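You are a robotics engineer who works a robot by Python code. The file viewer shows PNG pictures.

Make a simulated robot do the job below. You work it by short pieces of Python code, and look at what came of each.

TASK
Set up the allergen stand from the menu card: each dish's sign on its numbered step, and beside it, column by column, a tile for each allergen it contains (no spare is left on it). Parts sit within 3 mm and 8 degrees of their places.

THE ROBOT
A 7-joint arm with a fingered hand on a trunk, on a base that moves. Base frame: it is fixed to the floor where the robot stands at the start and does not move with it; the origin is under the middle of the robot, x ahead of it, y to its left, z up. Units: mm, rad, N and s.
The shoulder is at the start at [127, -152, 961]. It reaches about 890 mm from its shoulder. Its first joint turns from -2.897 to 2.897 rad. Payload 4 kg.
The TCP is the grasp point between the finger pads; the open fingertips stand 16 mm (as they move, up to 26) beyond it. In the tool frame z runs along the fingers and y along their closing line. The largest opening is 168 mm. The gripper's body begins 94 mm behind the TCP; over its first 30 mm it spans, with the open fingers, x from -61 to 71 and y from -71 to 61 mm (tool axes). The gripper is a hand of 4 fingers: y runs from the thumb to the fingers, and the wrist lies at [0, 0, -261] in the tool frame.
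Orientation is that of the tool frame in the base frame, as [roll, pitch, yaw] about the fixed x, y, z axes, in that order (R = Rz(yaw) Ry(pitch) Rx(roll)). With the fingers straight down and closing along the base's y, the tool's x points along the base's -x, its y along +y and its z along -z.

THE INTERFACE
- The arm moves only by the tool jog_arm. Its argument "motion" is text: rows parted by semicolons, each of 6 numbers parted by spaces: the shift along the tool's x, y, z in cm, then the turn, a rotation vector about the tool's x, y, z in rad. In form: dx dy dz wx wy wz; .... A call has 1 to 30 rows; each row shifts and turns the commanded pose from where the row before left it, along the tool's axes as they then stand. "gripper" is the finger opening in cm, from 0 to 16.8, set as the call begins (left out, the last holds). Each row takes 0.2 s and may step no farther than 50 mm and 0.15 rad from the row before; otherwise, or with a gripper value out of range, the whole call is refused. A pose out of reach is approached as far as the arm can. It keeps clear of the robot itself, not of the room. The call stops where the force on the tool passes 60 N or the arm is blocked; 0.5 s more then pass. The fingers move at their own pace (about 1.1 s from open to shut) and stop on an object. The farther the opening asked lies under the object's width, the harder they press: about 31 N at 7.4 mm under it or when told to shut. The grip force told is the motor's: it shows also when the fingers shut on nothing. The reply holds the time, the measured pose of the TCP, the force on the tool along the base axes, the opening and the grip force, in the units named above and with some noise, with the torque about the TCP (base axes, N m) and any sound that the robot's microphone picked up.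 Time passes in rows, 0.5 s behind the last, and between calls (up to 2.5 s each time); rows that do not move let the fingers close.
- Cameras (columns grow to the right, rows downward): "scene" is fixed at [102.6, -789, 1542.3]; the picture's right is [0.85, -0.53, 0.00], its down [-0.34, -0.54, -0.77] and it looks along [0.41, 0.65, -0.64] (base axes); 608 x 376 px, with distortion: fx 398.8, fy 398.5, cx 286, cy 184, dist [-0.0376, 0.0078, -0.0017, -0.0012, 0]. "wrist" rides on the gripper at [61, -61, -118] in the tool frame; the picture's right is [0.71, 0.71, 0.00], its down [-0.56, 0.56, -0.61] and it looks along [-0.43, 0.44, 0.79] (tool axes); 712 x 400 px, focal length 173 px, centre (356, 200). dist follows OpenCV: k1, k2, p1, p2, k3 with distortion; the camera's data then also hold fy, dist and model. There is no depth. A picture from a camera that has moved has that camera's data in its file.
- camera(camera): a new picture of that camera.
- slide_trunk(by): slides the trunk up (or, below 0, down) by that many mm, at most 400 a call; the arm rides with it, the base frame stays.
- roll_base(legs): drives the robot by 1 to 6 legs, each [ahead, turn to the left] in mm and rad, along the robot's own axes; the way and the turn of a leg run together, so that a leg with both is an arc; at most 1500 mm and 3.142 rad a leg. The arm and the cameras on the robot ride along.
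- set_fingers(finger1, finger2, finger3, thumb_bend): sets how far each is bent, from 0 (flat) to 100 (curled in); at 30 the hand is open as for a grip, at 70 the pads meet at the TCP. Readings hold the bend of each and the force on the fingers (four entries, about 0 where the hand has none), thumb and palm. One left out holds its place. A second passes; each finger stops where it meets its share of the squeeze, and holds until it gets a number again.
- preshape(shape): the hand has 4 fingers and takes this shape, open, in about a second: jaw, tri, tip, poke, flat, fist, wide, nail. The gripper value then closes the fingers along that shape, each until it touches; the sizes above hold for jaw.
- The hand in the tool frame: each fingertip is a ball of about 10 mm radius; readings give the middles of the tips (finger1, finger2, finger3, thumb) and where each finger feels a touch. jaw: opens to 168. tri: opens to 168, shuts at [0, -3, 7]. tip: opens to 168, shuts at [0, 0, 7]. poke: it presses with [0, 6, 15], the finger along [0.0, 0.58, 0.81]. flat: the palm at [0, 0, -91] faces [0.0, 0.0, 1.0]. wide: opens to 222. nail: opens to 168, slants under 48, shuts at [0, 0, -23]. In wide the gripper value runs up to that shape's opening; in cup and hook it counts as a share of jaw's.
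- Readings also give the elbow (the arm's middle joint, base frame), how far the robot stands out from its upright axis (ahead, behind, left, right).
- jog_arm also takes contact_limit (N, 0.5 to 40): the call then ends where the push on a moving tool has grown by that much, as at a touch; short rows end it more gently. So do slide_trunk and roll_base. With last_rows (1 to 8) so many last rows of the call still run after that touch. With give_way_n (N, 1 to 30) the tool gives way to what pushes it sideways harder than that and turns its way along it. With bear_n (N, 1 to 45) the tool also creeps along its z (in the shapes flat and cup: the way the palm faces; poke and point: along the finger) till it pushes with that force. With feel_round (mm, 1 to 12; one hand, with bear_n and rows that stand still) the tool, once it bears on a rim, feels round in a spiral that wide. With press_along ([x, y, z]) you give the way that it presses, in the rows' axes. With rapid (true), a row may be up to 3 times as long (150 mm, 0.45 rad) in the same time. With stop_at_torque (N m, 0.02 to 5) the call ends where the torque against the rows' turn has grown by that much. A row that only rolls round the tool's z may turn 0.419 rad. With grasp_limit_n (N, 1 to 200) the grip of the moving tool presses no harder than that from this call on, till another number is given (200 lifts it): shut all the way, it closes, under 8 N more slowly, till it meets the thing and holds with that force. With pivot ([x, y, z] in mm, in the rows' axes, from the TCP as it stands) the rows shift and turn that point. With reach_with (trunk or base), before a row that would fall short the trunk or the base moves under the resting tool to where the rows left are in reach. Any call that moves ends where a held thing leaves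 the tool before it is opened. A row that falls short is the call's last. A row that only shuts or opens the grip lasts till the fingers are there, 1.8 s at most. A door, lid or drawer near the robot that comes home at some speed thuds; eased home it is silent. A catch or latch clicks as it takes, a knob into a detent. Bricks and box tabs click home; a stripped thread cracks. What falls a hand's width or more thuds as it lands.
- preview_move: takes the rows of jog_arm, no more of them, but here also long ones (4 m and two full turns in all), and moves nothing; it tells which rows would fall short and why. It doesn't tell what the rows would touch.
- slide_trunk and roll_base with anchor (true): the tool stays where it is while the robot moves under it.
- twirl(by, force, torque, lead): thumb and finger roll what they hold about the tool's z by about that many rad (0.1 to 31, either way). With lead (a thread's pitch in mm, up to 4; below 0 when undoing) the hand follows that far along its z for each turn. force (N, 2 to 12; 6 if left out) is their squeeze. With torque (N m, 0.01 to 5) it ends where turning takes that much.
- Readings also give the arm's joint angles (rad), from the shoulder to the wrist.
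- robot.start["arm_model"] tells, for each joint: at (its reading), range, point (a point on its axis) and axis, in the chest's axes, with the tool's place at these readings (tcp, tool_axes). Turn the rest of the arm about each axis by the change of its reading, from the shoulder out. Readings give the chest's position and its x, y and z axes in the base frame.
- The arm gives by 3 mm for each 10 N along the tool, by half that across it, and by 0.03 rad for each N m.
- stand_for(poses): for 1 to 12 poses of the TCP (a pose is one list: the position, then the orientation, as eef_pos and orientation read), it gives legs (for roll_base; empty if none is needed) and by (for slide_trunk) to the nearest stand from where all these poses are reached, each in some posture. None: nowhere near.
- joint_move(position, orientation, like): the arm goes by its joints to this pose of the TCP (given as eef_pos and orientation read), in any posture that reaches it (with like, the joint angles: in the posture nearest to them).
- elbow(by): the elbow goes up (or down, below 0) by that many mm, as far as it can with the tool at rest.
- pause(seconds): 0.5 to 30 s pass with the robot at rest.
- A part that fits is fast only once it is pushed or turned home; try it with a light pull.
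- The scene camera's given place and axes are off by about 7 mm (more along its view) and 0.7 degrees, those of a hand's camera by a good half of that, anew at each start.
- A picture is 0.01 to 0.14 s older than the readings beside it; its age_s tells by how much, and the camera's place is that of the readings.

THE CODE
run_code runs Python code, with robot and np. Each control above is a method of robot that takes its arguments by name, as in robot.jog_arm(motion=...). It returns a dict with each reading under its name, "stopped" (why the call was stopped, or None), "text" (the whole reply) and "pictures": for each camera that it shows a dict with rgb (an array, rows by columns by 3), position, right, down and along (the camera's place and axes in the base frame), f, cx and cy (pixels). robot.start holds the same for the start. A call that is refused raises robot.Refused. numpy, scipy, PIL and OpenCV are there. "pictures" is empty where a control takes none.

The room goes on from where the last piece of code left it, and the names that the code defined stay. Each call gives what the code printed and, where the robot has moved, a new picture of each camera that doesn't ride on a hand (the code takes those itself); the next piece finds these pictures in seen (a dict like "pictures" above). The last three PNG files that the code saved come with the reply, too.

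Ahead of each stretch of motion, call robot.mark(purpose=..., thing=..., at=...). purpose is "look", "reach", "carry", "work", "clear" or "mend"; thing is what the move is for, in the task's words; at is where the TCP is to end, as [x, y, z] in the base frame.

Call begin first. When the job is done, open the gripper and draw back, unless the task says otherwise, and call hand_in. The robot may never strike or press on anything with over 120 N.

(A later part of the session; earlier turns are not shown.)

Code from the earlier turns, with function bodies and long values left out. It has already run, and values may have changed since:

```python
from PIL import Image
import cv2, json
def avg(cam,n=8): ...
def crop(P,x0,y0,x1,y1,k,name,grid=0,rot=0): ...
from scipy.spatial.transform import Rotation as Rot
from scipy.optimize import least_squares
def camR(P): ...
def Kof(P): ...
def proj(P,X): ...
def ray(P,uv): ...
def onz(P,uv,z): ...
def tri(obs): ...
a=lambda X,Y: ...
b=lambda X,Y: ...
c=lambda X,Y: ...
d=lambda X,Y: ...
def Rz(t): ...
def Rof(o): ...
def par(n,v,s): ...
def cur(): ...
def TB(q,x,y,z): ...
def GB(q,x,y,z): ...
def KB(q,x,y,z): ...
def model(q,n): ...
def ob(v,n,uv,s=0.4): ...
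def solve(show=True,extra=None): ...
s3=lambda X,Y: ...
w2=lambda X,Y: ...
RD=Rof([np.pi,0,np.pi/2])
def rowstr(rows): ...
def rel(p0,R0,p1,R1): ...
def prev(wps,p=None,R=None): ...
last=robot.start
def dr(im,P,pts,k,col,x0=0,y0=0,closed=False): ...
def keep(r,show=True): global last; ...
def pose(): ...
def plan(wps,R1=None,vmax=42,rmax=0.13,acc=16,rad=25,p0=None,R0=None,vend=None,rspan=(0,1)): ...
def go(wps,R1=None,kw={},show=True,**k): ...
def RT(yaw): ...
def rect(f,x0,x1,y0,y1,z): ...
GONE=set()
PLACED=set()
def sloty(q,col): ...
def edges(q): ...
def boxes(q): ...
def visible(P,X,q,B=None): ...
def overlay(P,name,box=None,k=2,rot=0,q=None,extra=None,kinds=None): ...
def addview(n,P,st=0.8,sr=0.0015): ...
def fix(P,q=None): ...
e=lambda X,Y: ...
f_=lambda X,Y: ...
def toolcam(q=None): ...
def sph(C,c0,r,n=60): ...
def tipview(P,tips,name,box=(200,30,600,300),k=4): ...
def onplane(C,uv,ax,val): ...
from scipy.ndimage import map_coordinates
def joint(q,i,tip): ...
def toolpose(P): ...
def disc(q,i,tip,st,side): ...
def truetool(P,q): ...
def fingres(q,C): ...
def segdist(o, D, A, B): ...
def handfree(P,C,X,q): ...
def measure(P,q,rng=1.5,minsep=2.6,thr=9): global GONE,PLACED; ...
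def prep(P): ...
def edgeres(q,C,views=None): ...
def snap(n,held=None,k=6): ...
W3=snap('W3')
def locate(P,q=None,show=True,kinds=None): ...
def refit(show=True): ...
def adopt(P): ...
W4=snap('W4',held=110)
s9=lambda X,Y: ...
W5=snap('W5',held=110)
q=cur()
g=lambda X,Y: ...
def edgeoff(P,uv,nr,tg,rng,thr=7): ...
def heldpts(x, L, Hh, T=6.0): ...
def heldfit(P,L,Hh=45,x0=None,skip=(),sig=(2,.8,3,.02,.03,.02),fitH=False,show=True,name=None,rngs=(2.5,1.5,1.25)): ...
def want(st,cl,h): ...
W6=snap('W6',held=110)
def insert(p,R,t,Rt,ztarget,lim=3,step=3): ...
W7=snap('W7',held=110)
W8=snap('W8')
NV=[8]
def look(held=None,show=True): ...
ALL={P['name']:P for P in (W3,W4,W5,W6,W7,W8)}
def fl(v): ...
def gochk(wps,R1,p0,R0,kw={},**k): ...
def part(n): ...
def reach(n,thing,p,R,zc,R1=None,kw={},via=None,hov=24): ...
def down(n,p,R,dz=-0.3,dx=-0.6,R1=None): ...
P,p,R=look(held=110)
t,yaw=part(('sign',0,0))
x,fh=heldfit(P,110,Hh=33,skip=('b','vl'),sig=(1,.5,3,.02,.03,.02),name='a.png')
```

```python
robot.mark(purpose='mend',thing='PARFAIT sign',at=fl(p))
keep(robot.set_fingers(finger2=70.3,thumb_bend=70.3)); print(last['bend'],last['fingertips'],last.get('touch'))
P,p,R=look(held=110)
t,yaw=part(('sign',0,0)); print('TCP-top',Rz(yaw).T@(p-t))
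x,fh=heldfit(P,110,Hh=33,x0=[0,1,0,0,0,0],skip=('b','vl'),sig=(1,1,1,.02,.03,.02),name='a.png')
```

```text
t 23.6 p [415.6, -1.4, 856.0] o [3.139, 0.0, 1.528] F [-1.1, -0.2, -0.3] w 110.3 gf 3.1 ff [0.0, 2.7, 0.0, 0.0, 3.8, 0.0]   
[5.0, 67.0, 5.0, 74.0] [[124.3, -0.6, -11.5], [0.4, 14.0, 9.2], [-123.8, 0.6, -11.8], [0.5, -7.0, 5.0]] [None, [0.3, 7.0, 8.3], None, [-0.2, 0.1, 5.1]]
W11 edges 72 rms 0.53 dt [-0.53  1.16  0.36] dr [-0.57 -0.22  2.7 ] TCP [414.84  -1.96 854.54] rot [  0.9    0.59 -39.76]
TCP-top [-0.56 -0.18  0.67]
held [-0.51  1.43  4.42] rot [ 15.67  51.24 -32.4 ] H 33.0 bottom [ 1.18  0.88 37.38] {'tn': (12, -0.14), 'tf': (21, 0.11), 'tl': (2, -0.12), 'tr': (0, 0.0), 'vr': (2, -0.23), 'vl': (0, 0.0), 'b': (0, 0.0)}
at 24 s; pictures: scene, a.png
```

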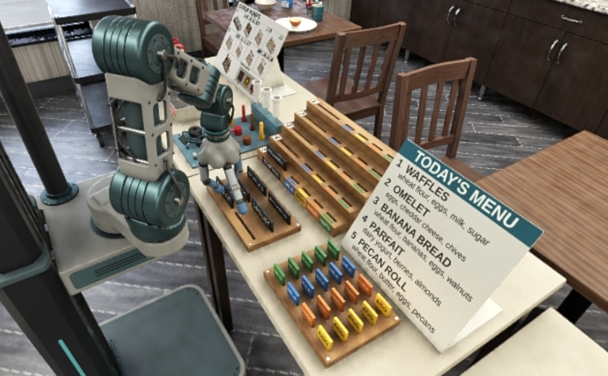

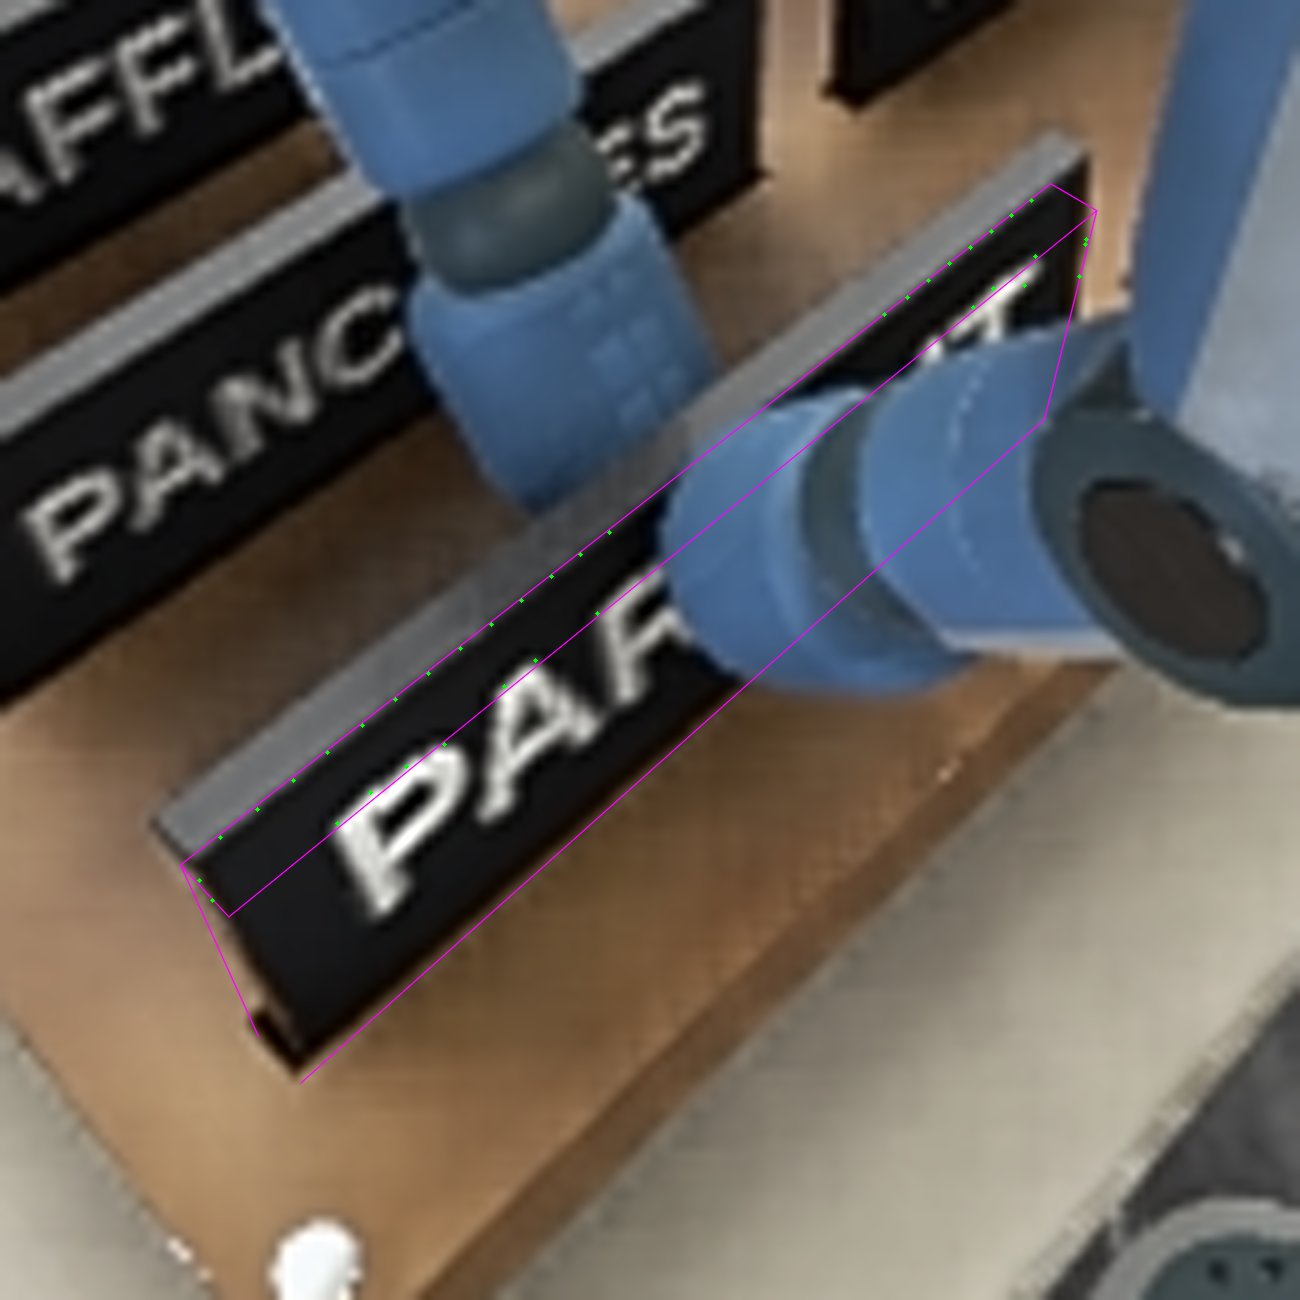

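```python
keep(robot.jog_arm(motion='0 0 0 0 0 0',gripper=1.1,grasp_limit_n=200)); print(last['shape'],last['bend'],last['fingertips'],last.get('touch'))
if last['shape']=='tip':
    keep(robot.jog_arm(motion='0 0 0 0 0 0',gripper=0.25)); print(last['shape'],last['bend'],last['fingertips'],last.get('touch'))
P,p,R=look(held=110)
t,yaw=part(('sign',0,0)); print('TCP-top',Rz(yaw).T@(p-t))
x,fh=heldfit(P,110,Hh=33,x0=[0,1,0,0,0,0],skip=('b','vl'),sig=(1,1,1,.02,.03,.02),name='a.png')
```

```text
t 24.4 p [415.8, -1.3, 856.0] o [3.139, 0.0, 1.528] F [0.3, -1.1, 0.2] w 9.3 gf 0.0 ff [0.0, 0.1, 0.1, 0.1, 0.0, 0.0]   
tip [5.0, 65.0, 5.0, 68.0] [[124.3, -0.6, -11.5], [0.1, 17.2, 8.6], [-123.8, 0.6, -11.8], [-0.1, -10.7, 5.2]] None
t 25.5 p [415.9, -1.3, 855.9] o [3.139, 0.0, 1.528] F [0.7, 0.5, -0.5] w 2.7 gf 30.7 ff [0.0, 31.4, 0.0, 0.1, 30.8, 0.0]   
tip [14.0, 70.0, 13.0, 69.0] [[112.8, 0.4, -4.3], [-0.3, 9.4, 6.0], [-114.3, 0.1, -3.8], [-0.5, -7.3, 4.7]] [None, [-0.4, 4.5, 5.9], None, [0.2, -1.5, 4.7]]
W12 edges 67 rms 0.34 dt [-0.51  0.84  0.3 ] dr [0.54 0.07 1.17] TCP [415.12  -1.85 854.33] rot [  0.79  -1.61 -41.34]
TCP-top [-0.28 -0.06  0.46]
held [-0.58  2.26  0.19] rot [104.78  -3.24  -2.24] H 33.0 bottom [-0.69 -1.19 33.  ] {'tn': (22, -0.16), 'tf': (25, 0.17), 'tl': (1, -0.03), 'tr': (1, -0.39), 'vr': (3, -0.17), 'vl': (0, 0.0), 'b': (0, 0.0)}
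at 26 s; pictures: scene, a.png
```

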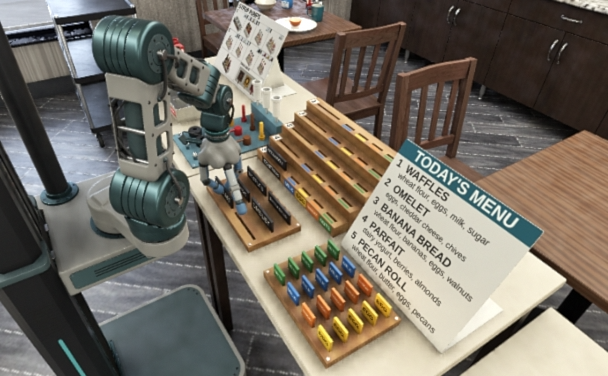

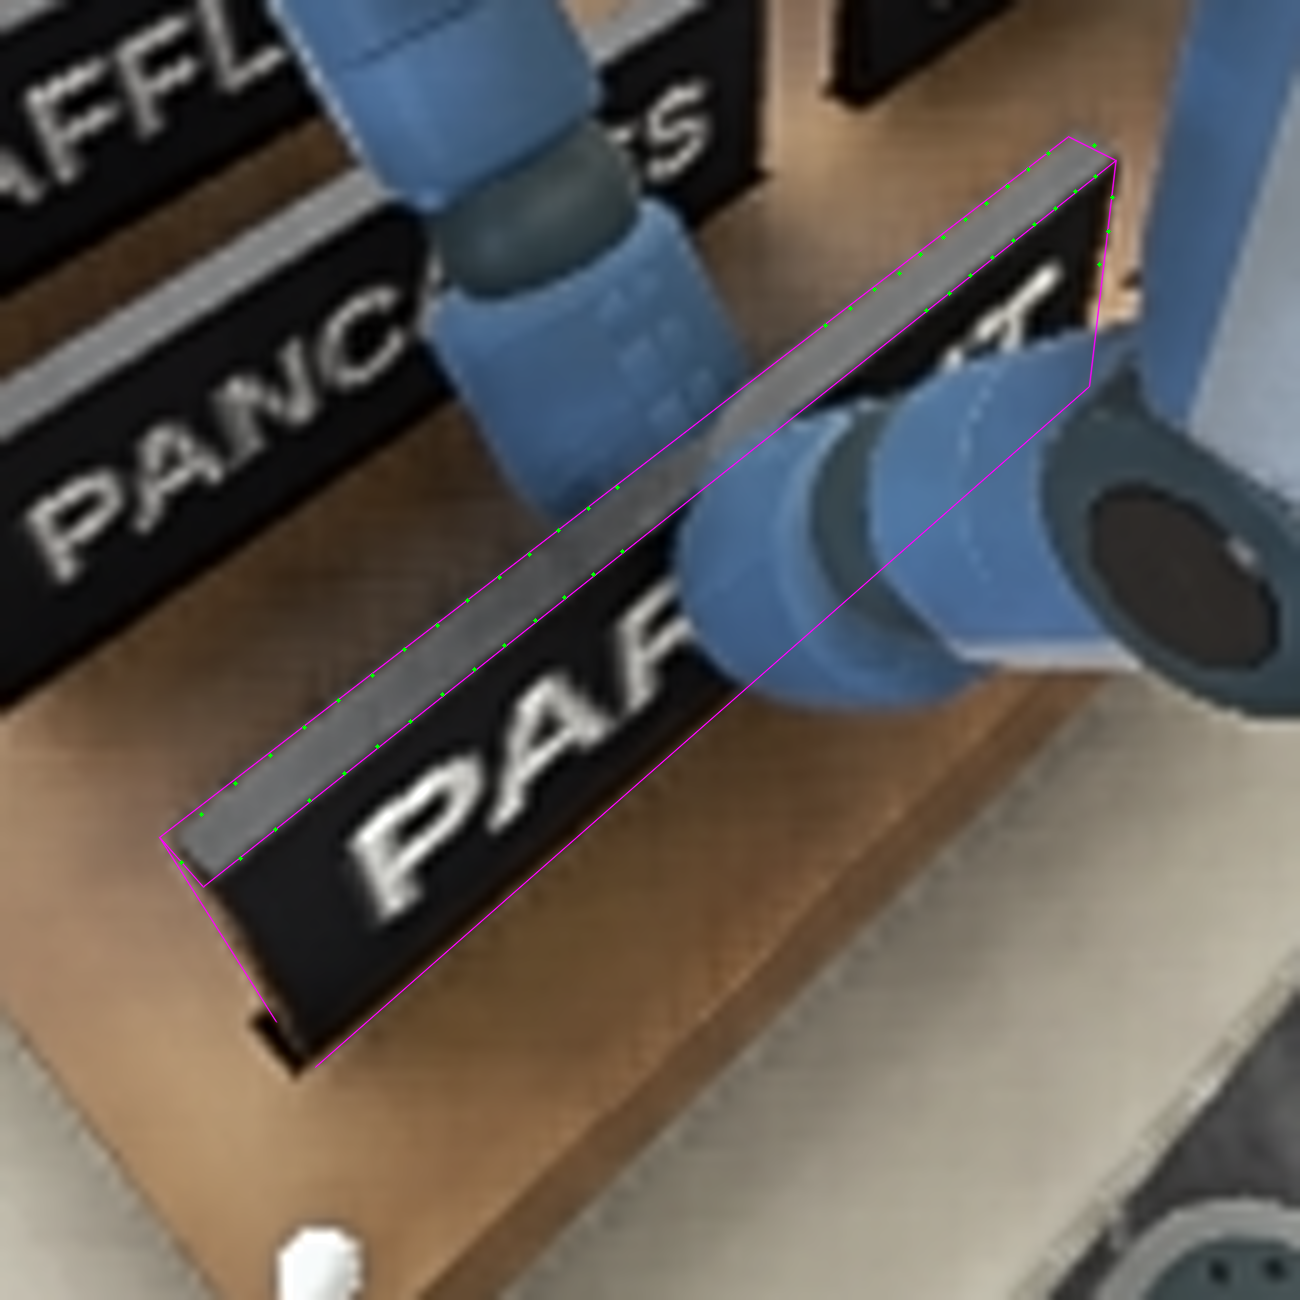

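```python
robot.mark(purpose='reach',thing='PARFAIT sign',at=fl(p))
keep(robot.set_fingers(finger1=4,finger3=4)); print(last['shape'],last['bend'],last['fingertips'],last.get('touch'))
P,p,R=look(held=110)
t,yaw=part(('sign',0,0)); print('TCP-top',Rz(yaw).T@(p-t))
x,fh=heldfit(P,110,Hh=33,x0=[0,1,0,0,0,0],skip=('b','vl'),sig=(1,1,1,.02,.03,.02),name='a.png')
```

```text
t 26.5 p [415.9, -1.3, 855.9] o [3.139, 0.0, 1.528] F [0.8, 0.6, 0.2] w 112.2 gf 29.4 ff [0.1, 29.7, 0.0, 0.1, 29.2, 0.0]   
fingers [1.0, 70.0, 6.0, 69.0] [[125.1, -0.4, -14.3], [0.8, 8.6, 6.2], [-122.5, 0.9, -12.9], [-0.5, -7.3, 4.7]] [None, [0.2, 4.0, 6.0], None, [-0.7, -2.3, 5.1]]
W13 edges 69 rms 0.38 dt [-0.46  0.88  0.3 ] dr [0.39 0.13 1.06] TCP [415.07  -1.82 854.44] rot [  0.96  -1.6  -41.45]
TCP-top [-0.33 -0.04  0.57]
held [-0.6   2.06  0.28] rot [111.16  -1.    -3.71] H 33.0 bottom [-0.64 -1.6  33.07] {'tn': (22, -0.16), 'tf': (24, 0.17), 'tl': (1, -0.04), 'tr': (1, -0.32), 'vr': (3, -0.16), 'vl': (0, 0.0), 'b': (0, 0.0)}
at 27 s; pictures: scene, a.png
```

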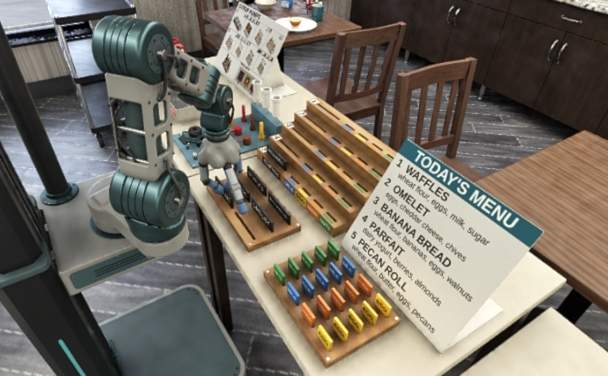

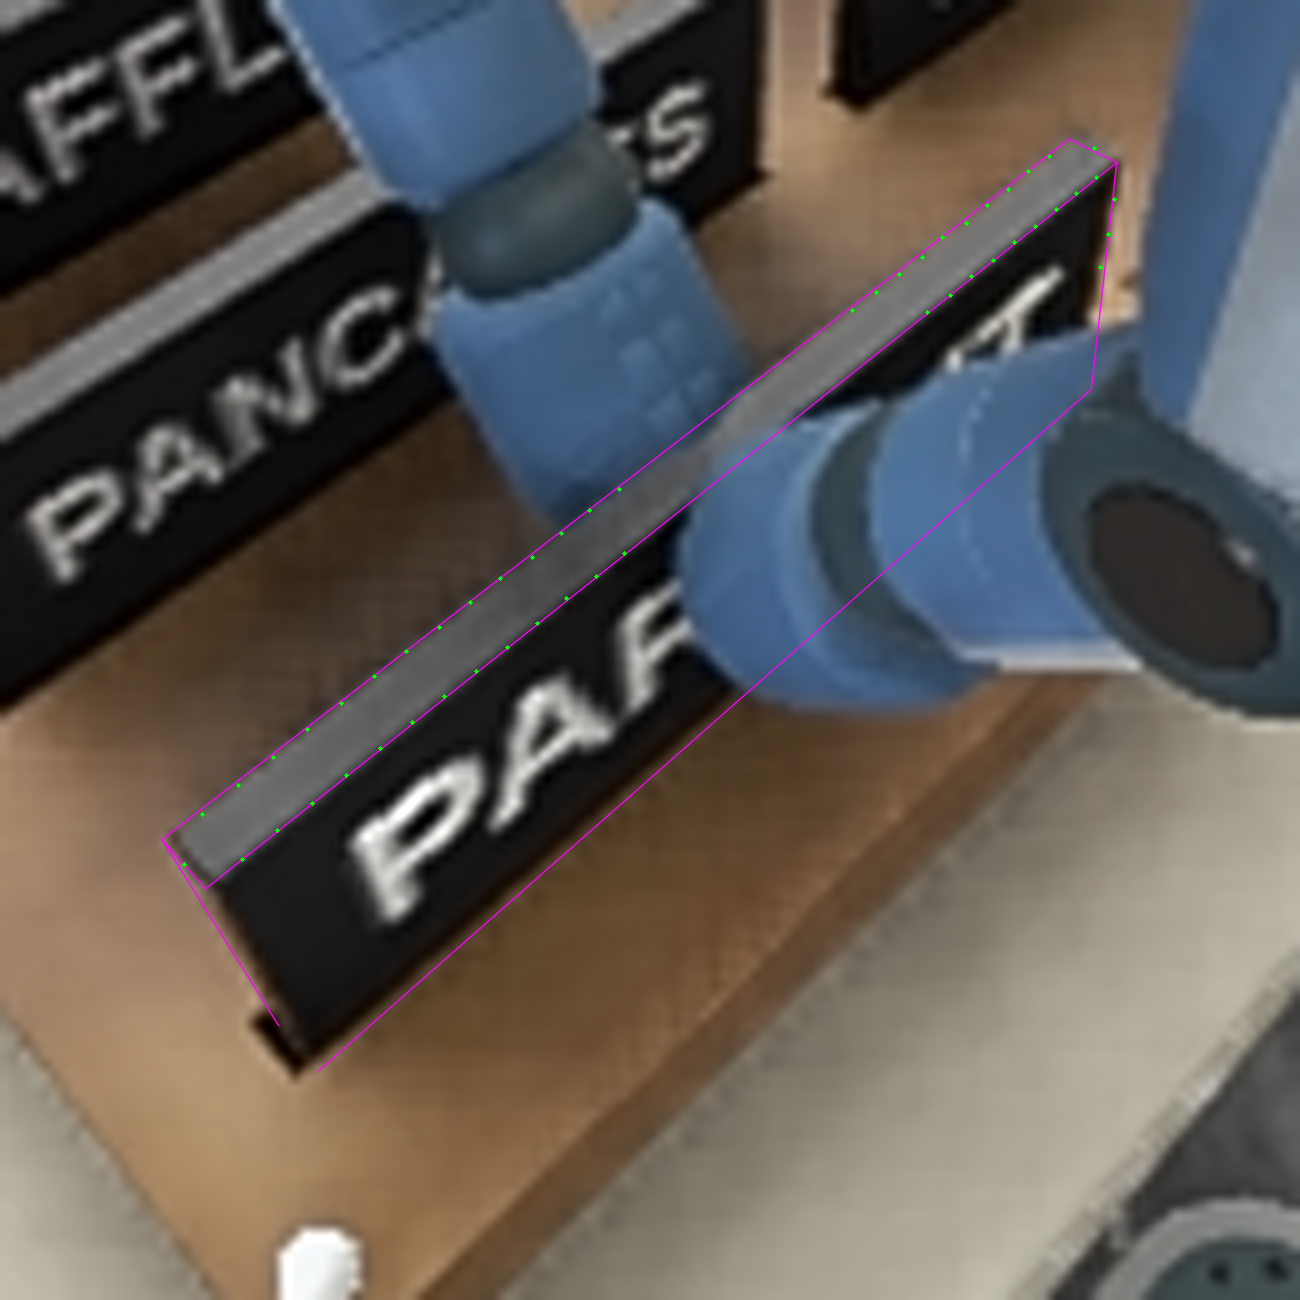

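```python
HH=44.
def gripstate(P,p,R,n,L):
    q=cur(); t,yaw=part(n); h=q['gh'] if n[0]=='sign' else q['th']
    Rp=R.T@Rz(yaw)@RD; top=R.T@(t-p)   # upright part in the tool frame
    foot=top+Rp@[0,0,HH]
    x0=np.r_[top+[0,1,0],Rot.from_matrix(Rp).as_rotvec()]
    return dict(P=P,L=L,top=top,foot=foot,Rp=Rp,n=n)
def topfit(P,G,y0=1.2):
    # lean, yaw and lengthwise place of the gripped part, its foot staying in the rack slot
    Ct=toolcam(); o=Ct['position']; L=G['L']; tips=P['tips']; x=np.array([0,y0-G['top'][1],0.])
    def pose(x):
        Rr=G['Rp']@Rot.from_rotvec([x[1]/(HH-6),0,x[2]]).as_matrix(); mid=G['top']+G['Rp']@[x[0],0,HH-6]
        return mid-Rr@[0,0,HH-6],Rr
    for rng in (2.25,1.5,1.25):
        c0,Rr=pose(x); E,_=heldpts(np.r_[c0,Rot.from_matrix(Rr).as_rotvec()],L,30); M=[]
        for k in ('tn','tf','tl','tr','vr'):
            A,B=E[k]; uv=proj(Ct,[A,B]); ln=np.linalg.norm(uv[1]-uv[0]); tg=(uv[1]-uv[0])/ln; nr=np.array([-tg[1],tg[0]]); m=max(2,int(ln/3))
            for t in ((np.arange(m)+1)/(m+1) if k not in('tl','tr') else (.4,.5,.6)):
                X=A+t*(B-A); D=(X-o)[None]
                if thumbhid(o,D,tips)[0]: continue
                u=proj(Ct,X)[0]; of=edgeoff(P,u,nr,tg,rng)
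                if of is not None: M.append((k,t,u+of*nr,nr))
        def res(x):
            c0,Rr=pose(x); E,_=heldpts(np.r_[c0,Rot.from_matrix(Rr).as_rotvec()],L,30); X=np.array([E[k][0]+t*(E[k][1]-E[k][0]) for k,t,*_ in M])
            return np.r_[((proj(Ct,X)-[m[2] for m in M])*[m[3] for m in M]).sum(1)/.4,x[0]/1.,x[2]/(.4/L)]
        x=least_squares(res,x,x_scale=[1,1,.01],loss='soft_l1').x
    G['c'],G['Rr']=pose(x); G['x']=x
    print('in slot: along %.2f lean %.2f mm yaw %.3f'%tuple(x),'top',G['c'],'foot',G['c']+G['Rr']@[0,0,HH],{k:sum(m[0]==k for m in M) for k in ('tn','tf','tl','tr','vr')})
def thumbhid(o,D,tips):
    t=np.array(tips[3],float)
    return (segdist(o,D,t+[0,0,0.],t+[0,-9,-13])<14.5)|(segdist(o,D,t+[0,-9,-13],t+[0,-36,-48])<13.5)
def slip(P,G,name=None):
    Ct=toolcam(); o=Ct['position']; L=G['L']; xs=np.arange(-L/2+1.5,L/2-1.4,.8)
    F=np.array([[x,-3,z] for x in xs for z in np.arange(0,28,1.)]); T=np.array([[x,y,0] for x in xs for y in np.arange(-2.5,1.6,.7)])
    Xl=np.vstack([F,T]); X=G['c']+Xl@G['Rr'].T; ok=~thumbhid(o,X-o,P['tips']); X=X[ok]; Xl=Xl[ok]
    def samp(Q,X): uv=proj(Ct,X); return sum(map_coordinates(Q['spl'][ch],[uv[:,1],uv[:,0]],order=3,prefilter=False) for ch in range(3))/3
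    I0=samp(G['P'],X); tp=1/(1+np.exp((Xl[:,2]-.3-(Xl[:,1]+3))/.8)); u=Xl[:,0]/L*2; v=Xl[:,2]/28
    Bs=np.c_[I0,np.ones_like(u),u,u*u,v,u*v,tp,tp*u,tp*u*u,tp*u**3,tp*u**4]; Qb,_=np.linalg.qr(Bs); pv=np.array([0,1.2,6.]); sg=np.array([.25,.4,.4,.03,.03,.03])
    mv=lambda d_,X: pv+d_[:3]+(X-pv)@Rot.from_rotvec(d_[3:]).as_matrix().T
    def res(d_): I=samp(P,mv(d_,X)); return np.r_[(I-Qb@(Qb.T@I))/25,d_/sg]
    oo=least_squares(res,np.zeros(6),x_scale=sg,loss='soft_l1',diff_step=None); d_=oo.x
    c0=mv(d_,G['c'][None])[0]; Rr=Rot.from_rotvec(d_[3:]).as_matrix()@G['Rr']
    print('slip',d_[:3],d_[3:]*1e3,'rms %.1f'%(25*oo.fun[:-6].std()),'foot',c0+Rr@[0,0,HH])
    if name: drawheld(P,c0,Rr,L,name)
    return c0,Rr
def drawheld(P,c0,Rr,L,name,slot=None):
    Ct=toolcam(); E,_=heldpts(np.r_[c0,Rot.from_matrix(Rr).as_rotvec()],L,HH)
    x0_,y0_,x1_,y1_,k=(305,120,425,240,8) if L>60 else (325,135,405,220,11)
    im=cv2.resize(np.clip((P['rgb']/255)**.8*255,0,255).astype(np.uint8)[y0_:y1_,x0_:x1_],None,fx=k,fy=k,interpolation=cv2.INTER_CUBIC); im2=im.copy()
    for A,B in E.values(): dr(im,Ct,np.array([A,B]),k,(255,0,255),x0_,y0_)
    if slot:
        Eq=edges(cur()); Cc=fix(P,P['q'])
        for i in range(4): dr(im,Cc,np.array(Eq[('slot',)+slot+(i,)]),k,(0,255,0),x0_,y0_)
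    Image.fromarray(np.hstack([np.rot90(im2,2),np.rot90(im,2)])).save(name)
def aim(st,cl,c0,Rr,h,upright=.5):
    # tool pose that puts the foot h above the slot's rim; the lean is taken out in part
    q=cur(); Rs=Rz(q['kyaw'])@RD; rv=Rot.from_matrix(Rr).as_rotvec(); rv[0]*=upright
    Rt=Rs@Rot.from_rotvec(rv).as_matrix().T; foot=c0+Rr@[0,0,HH]
    return model(q,('slot',st,cl,0))+[0,0,h]-Rt@foot,Rt
def carry(G,st,cl,thing,p,R,zc,via=None,kw={},h=5):
    t,Rt=aim(st,cl,G['c'],G['Rr'],h); robot.mark(purpose='carry',thing=thing,at=fl(t-[0,0,h+6]))
    z1=max(p[2]+68,min(zc,p[2]+90))
    gochk([[p[0],p[1],z1]]+(via or [])+[[t[0],t[1],max(zc,t[2]+14)],t],Rt,p,R,kw=kw,rspan=(.2,.85),vmax=45,acc=13,vend=11)
    print(last['bend'],last.get('touch'))
    P,p,R=look(held=G['L']); c0,Rr=slip(P,G); drawheld(P,c0,Rr,G['L'],'a.png',(st,cl)); G['now']=(c0,Rr)
    t,Rt=aim(st,cl,c0,Rr,h); print('err',t-p,Rot.from_matrix(Rt@R.T).as_rotvec()*1e3)
    return P,p,R
G=gripstate(P,p,R,('sign',0,0),110); topfit(P,G)
P,p,R=carry(G,4,-1,'PARFAIT sign',p,R,936)
```

```text
in slot: along -0.76 lean 1.87 mm yaw 0.001 top [-0.72  2.21  0.61] foot [-0.77 -0.03 44.56] {'tn': 24, 'tf': 31, 'tl': 3, 'tr': 3, 'vr': 2}
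t 27.9 p [426.7, -0.1, 924.4] o [3.132, -0.005, 1.53] F [0.9, -0.1, -1.7] w 114.5 gf 0.1 ff [0.0, 0.0, 0.1, 0.0, 0.0, 0.0] STOP stopped in row 5: the held thing left the tool; the commanded pose is now the measured one 
[0.0, 72.0, 6.0, 74.0] None
W14 edges 57 rms 0.31 dt [-1.79  0.21  0.51] dr [ 0.36 -2.15  1.06] TCP [426.1   -0.4  924.69] rot [  7.53  -7.38 -38.84]
slip [ 4.84  0.34 -0.24] [1040.53 -150.74  190.86] rms 50.4 foot [  3.08 -32.55  23.76]
err [247.62  42.43 -16.72] [ 120.37 -543.49  203.25]
at 28 s; pictures: scene, a.png
```

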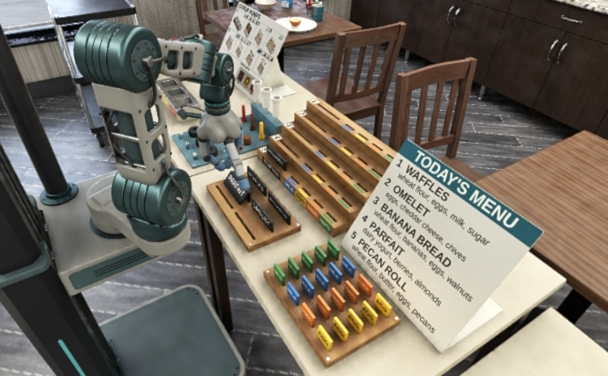

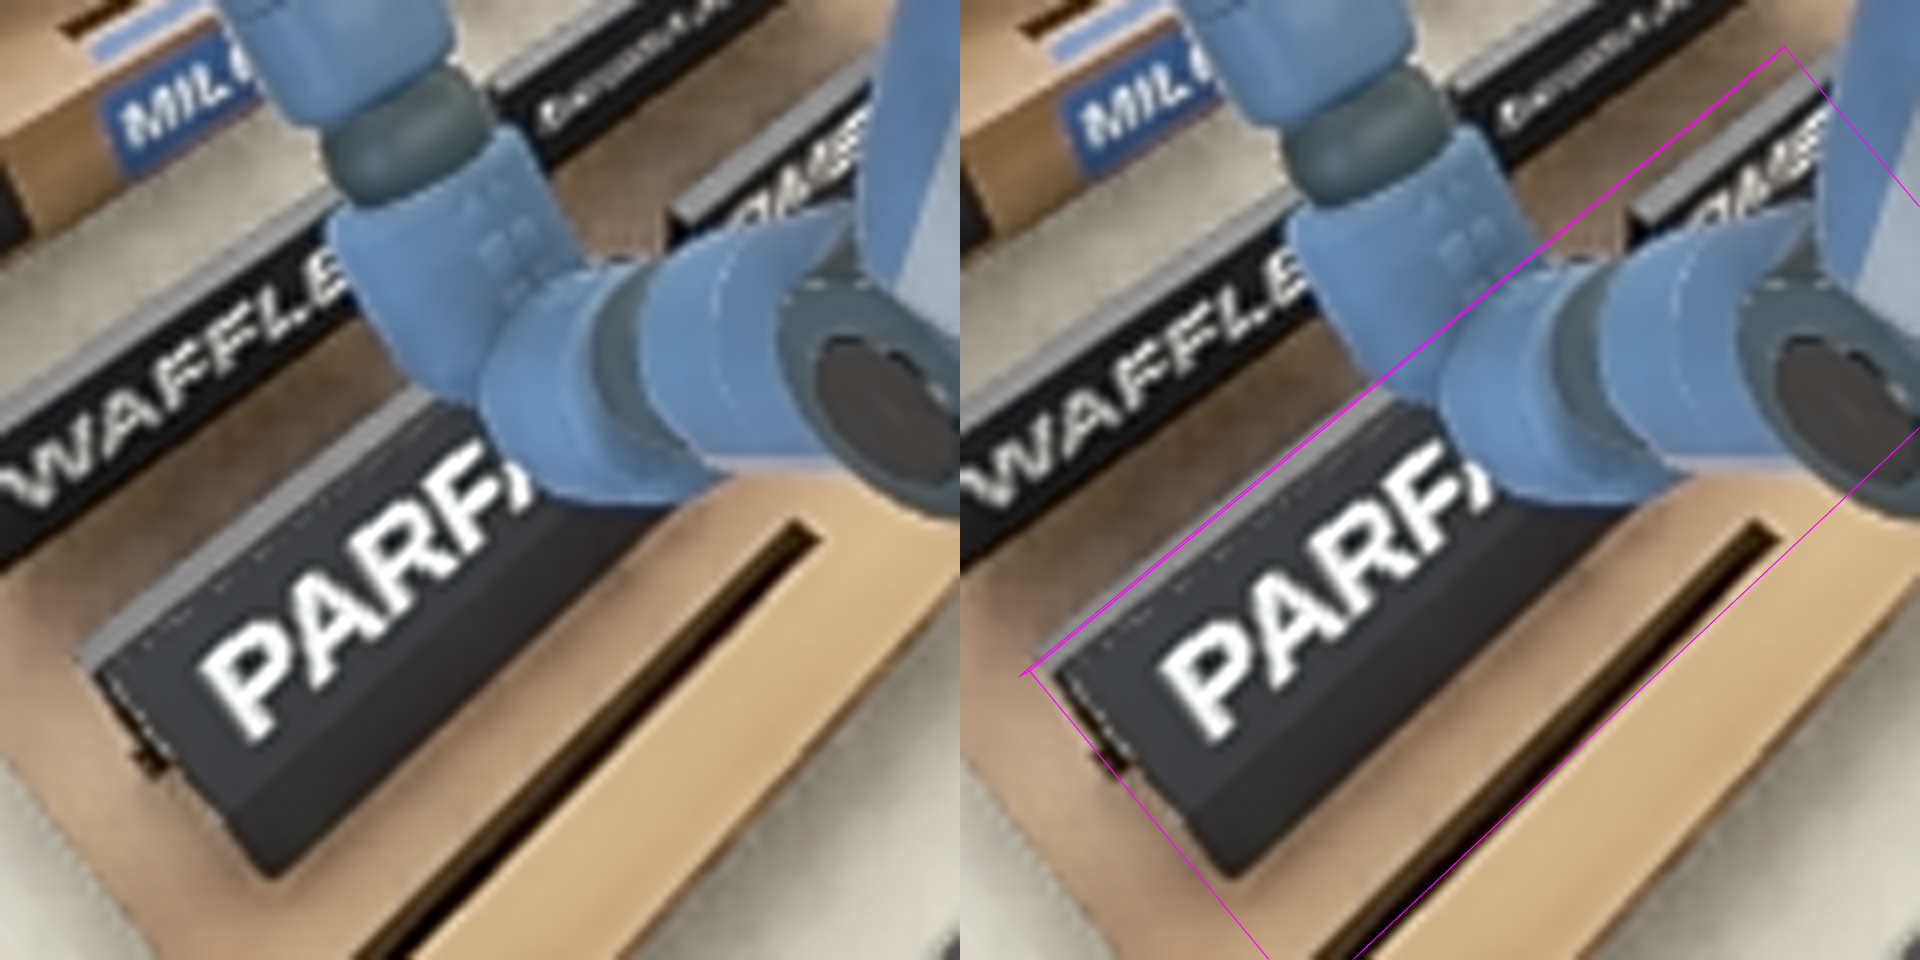

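```python
print(last['text'])
W14=P
S14=avg('scene',8); crop(S14,195,150,305,255,12,'s.png',10)
crop(W14,290,100,450,260,8,'w.png',10)
```

```text
time_s: 27.9
eef_pos: [426.7, -0.1, 924.4]
orientation: [3.132, -0.005, 1.53]
ft_force: [0.9, -0.1, -1.7]
torque: [-0.02, 0.05, -0.02]
width: 114.5
gripper_force: 0.1
shape: fingers
bend: [0.0, 72.0, 6.0, 74.0]
finger forces: [0.0, 0.0, 0.1, 0.0, 0.0, 0.0]
fingertips: [[128.2, 0.3, -16.2], [-0.3, 4.4, 4.2], [-122.5, 0.9, -12.9], [0.1, -5.2, 3.6]]
joint angles: [1.26, -1.895, -0.129, 2.257, 0.003, 1.002, 0.674]
elbow: [211.5, -156.0, 1306.5]
joints allow a turn about the tool's z of: [2.443, -3.665]
trunk travel left (down, up): [-526.0, 64.0]
robot x, y, heading: [100.2, 3.3, 0.0]
stands out: [387.0, 255.0, 267.0, 267.0]
chest position: [101.0, 1.4, 1042.8]
chest axes: [[1.0, -0.0001, -0.0013], [0.0001, 1.0, -0.0006], [0.0013, 0.0006, 1.0]]
stopped in row 5: the held thing left the tool; the commanded pose is now the measured one
at 28 s; pictures: s.png, w.png
```

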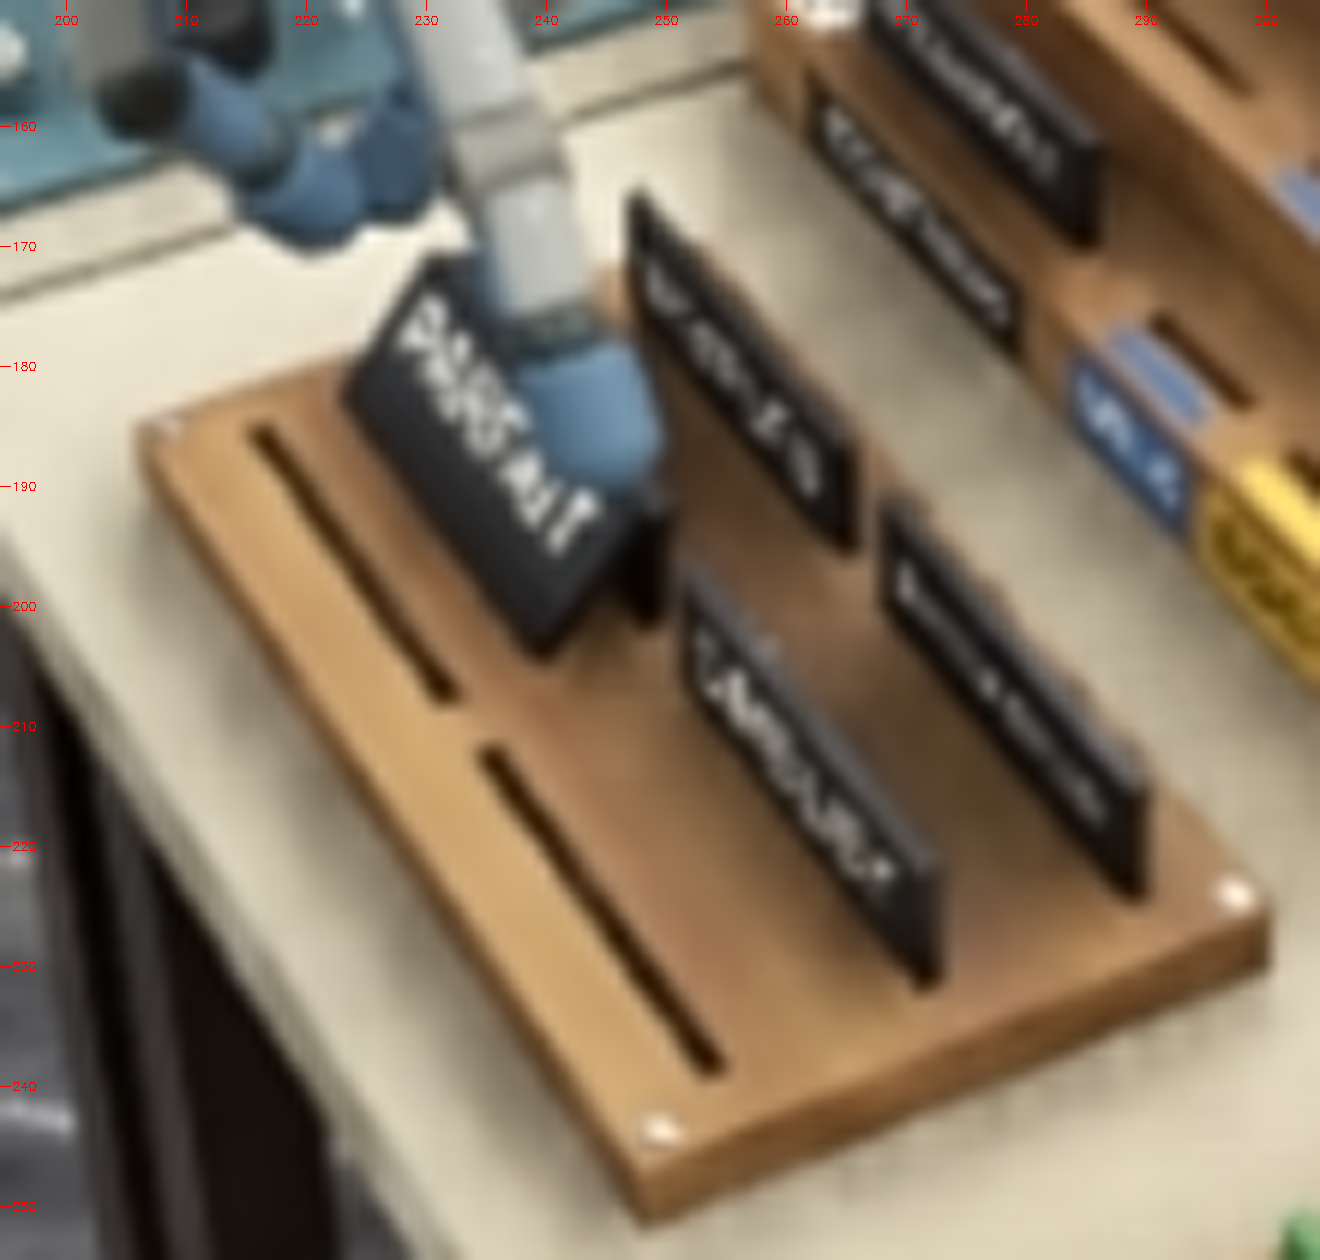

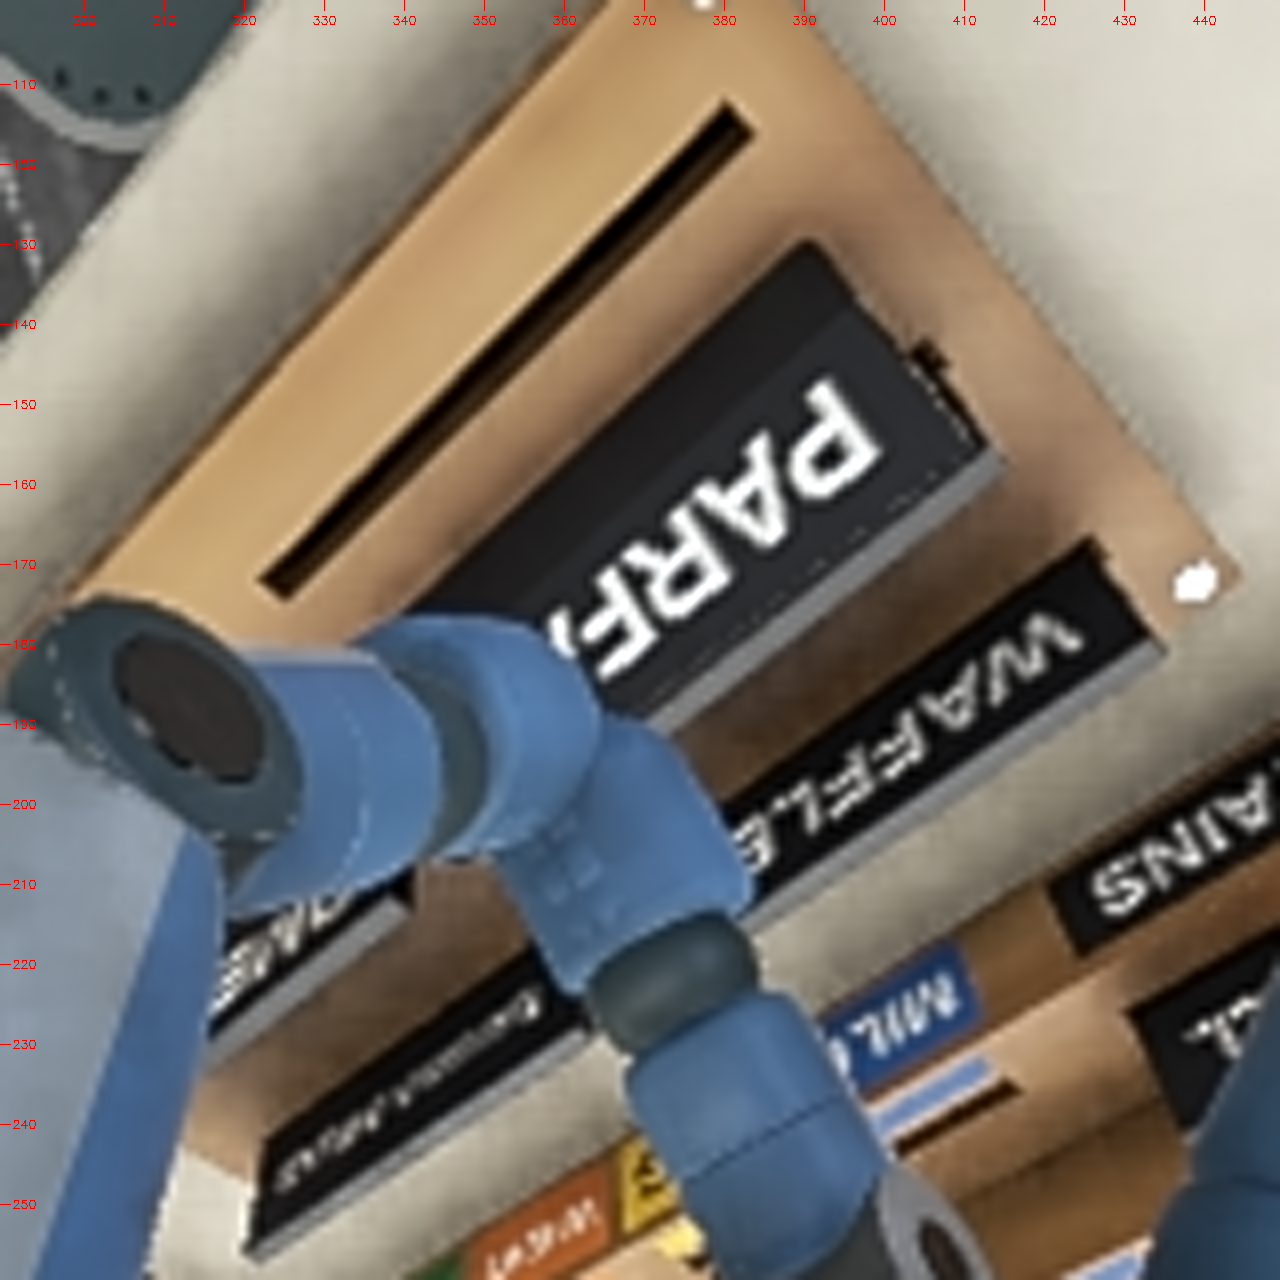

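```python
_edges0=edges
for n,v,s in [('rsw',6.7,1),('rsl',112,2),('rtl',42,2)]: par(n,v,s)
def edges(q):
    E=_edges0(q); Rt,Rg=Rz(q['tyaw']),Rz(q['gyaw']); ot,og=TB(q,0,0,0),GB(q,0,0,0)
    T=lambda *v: ot+Rt@v; Gf=lambda *v: og+Rg@v
    for n in GONEALL:
        if n[0]=='sign': x=q['gox']+(n[2]-1)*q['gpx']; y=(.5-n[1])*q['gpy']; es=rect(Gf,x-q['rsw']/2,x+q['rsw']/2,y-q['rsl']/2,y+q['rsl']/2,0)
        else: x=q['tox']+(n[2]-2)*q['tpx']; y=(1.5-n[1])*q['tpy']; es=rect(T,x-q['rsw']/2,x+q['rsw']/2,y-q['rtl']/2,y+q['rtl']/2,0)
        for i,e_ in enumerate(es): E[('empty',n,0,i)]=e_
    return E
GONEALL=set(GONE)
W14['held']=None; W14['gone']=set(GONE)|{('sign',0,1)}
p,R=locate(W14); adopt(W14)
P9=ALL['W9']; adopt(P9); adopt(W8); refit(); p,R=locate(W14); q=cur()
Cw=fix(W14,W14['q']); Cs=fix(S14,q); zb=q['tz']+q['gdz']
w8=lambda X,Y:(290+X/8-.5,100+Y/8-.5); s12=lambda X,Y:(195+X/12-.5,150+Y/12-.5)
def leanpose(x):
    Rr=Rz(x[2])@Rot.from_rotvec([0,x[3],0]).as_matrix(); o=np.array([x[0],x[1],zb])
    return lambda a_,b_,c_: o+Rr@[a_-3,b_,c_]     # a across (front -3), b along, c up from the foot
pan=model(q,('sign',0,1,0))
def lres(x):
    f=leanpose(x); H=x[4]; r=[]
    for C_,pt,uv,s in [(Cw,f(-3,55,0),w8(812,234),.7),(Cw,f(-3,55,H),w8(988,447),.4),(Cw,f(3,55,H),w8(1006,463),.4),(Cs,f(-3,55,0),s12(340,392),.6),(Cs,f(-3,-55,0),s12(540,660),.6),(Cs,f(-3,55,H),s12(432,250),.8)]: r+=list((proj(C_,pt)[0]-uv)/s)
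    for A,B,uv in [(f(-3,55,H),f(-3,-55,H),w8(650,722)),(f(3,55,H),f(3,-55,H),w8(667,735)),(f(-3,55,0),f(-3,-55,0),w8(405,612))]:
        u=proj(Cw,[A,B]); t_=(u[1]-u[0])/np.linalg.norm(u[1]-u[0]); r.append(((np.array(uv)-u[0])@[-t_[1],t_[0]])/.4)
    n=f(4,0,0)-f(3,0,0); r.append(((pan+[-3+1,0,0]-f(3,0,0))@n)/1.2); r.append((x[2]-q['gyaw'])/.02)
    return np.array(r)
o=least_squares(lres,[440,-2,-.037,.6,44]); print(o.x,np.degrees(o.x[3]),o.fun); LX=o.x; fL=leanpose(LX)
print('pan',pan,[model(q,('sign',0,1,e_)) for e_ in (1,-1)],'omelet left',model(q,('sign',1,1,1)))
for c_ in (0,18,22,26,44): print(c_,fL(0,55,c_),fL(0,-55,c_))
im=cv2.resize(np.clip(W14['rgb'],0,255).astype(np.uint8)[100:260,290:450],None,fx=8,fy=8,interpolation=cv2.INTER_CUBIC); H=LX[4]
dr(im,Cw,np.array([fL(-3,55,0),fL(-3,55,H),fL(-3,-55,H),fL(-3,-55,0)]),8,(255,0,255),290,100,True); dr(im,Cw,np.array([fL(3,55,0),fL(3,55,H),fL(3,-55,H)]),8,(0,255,0),290,100)
Image.fromarray(im).save('a.png')
```

```text
W14 edges 83 rms 0.27 dt [-1.82  0.2   0.39] dr [ 0.28 -2.02  1.08] TCP [426.    -0.37 924.77] rot [  7.52  -7.24 -38.9 ]
wt0=-0.6413; wr0=-0.003213; wt1=-2.754; wr1=0.006047; wt2=-5.622; wr2=0.005651; tx=465.2; ty=-406.9; tyaw=-0.03856; tz=821.1; ta=84.8; tb=117.7; tpx=35.98; tpy=57.9; th=33.02; tw=39.46; tt=6.084; tox=0.2585; gx=463; gy=-67.63; gyaw=-0.03673; ga=67.71; gb=127.2; gpx=50.09; gpy=128.1; gw=110; gh=33.03; gox=-0.1156; gdz=-0.1346; kx=609.8; ky=-58.13; kyaw=-0.02459; kz=836; kdx=45.07; kdz=30.02; kpy=58.04; ksy=104.8; ksl=111; ktl=40.14; kny=178.8; knx=0.2536; kfx=-18.18; kry=-210; kly=194.5; gt=5.813; ksw=6.565; kbt=14; tma=7.6; tmb=7.073; gma=7.6; gmb=8.021; klx=-10.9; klw=6.197; kll=38.22; fr0=42.06; fz0=-104.5; fL1=62.85; fL2=60.82; fw=9.654; fwt=9.799; J30=-0.2819; J65=0.6151; J5=-0.7461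; rsw=6.726; rsl=111.4; rtl=42
W14 edges 84 rms 0.24 dt [-1.97  0.17  0.23] dr [ 0.25 -1.94  0.84] TCP [425.79  -0.39 924.88] rot [  7.59  -7.28 -39.14]
[439.58  -3.41  -0.03   0.63  47.36] 36.378457469129025 [ 1.08 -1.3   0.5   1.24 -1.15 -0.03 -1.56  0.36 -0.82  0.59 -0.68 -2.09  0.37 -1.41  1.35 -0.45  0.56]
pan [465.24  -3.62 853.96] [array([467.26,  51.34, 853.96]), array([463.22, -58.57, 853.96])] omelet left [462.55 -76.67 853.96]
0 [438.57  51.63 822.71] [435.76 -58.33 822.71]
18 [449.24  51.36 837.2 ] [446.43 -58.6  837.2 ]
22 [451.61  51.3  840.42] [448.8  -58.66 840.42]
26 [453.99  51.24 843.64] [451.17 -58.72 843.64]
44 [464.66  50.97 858.14] [461.85 -59.   858.14]
at 28 s; pictures: a.png
```

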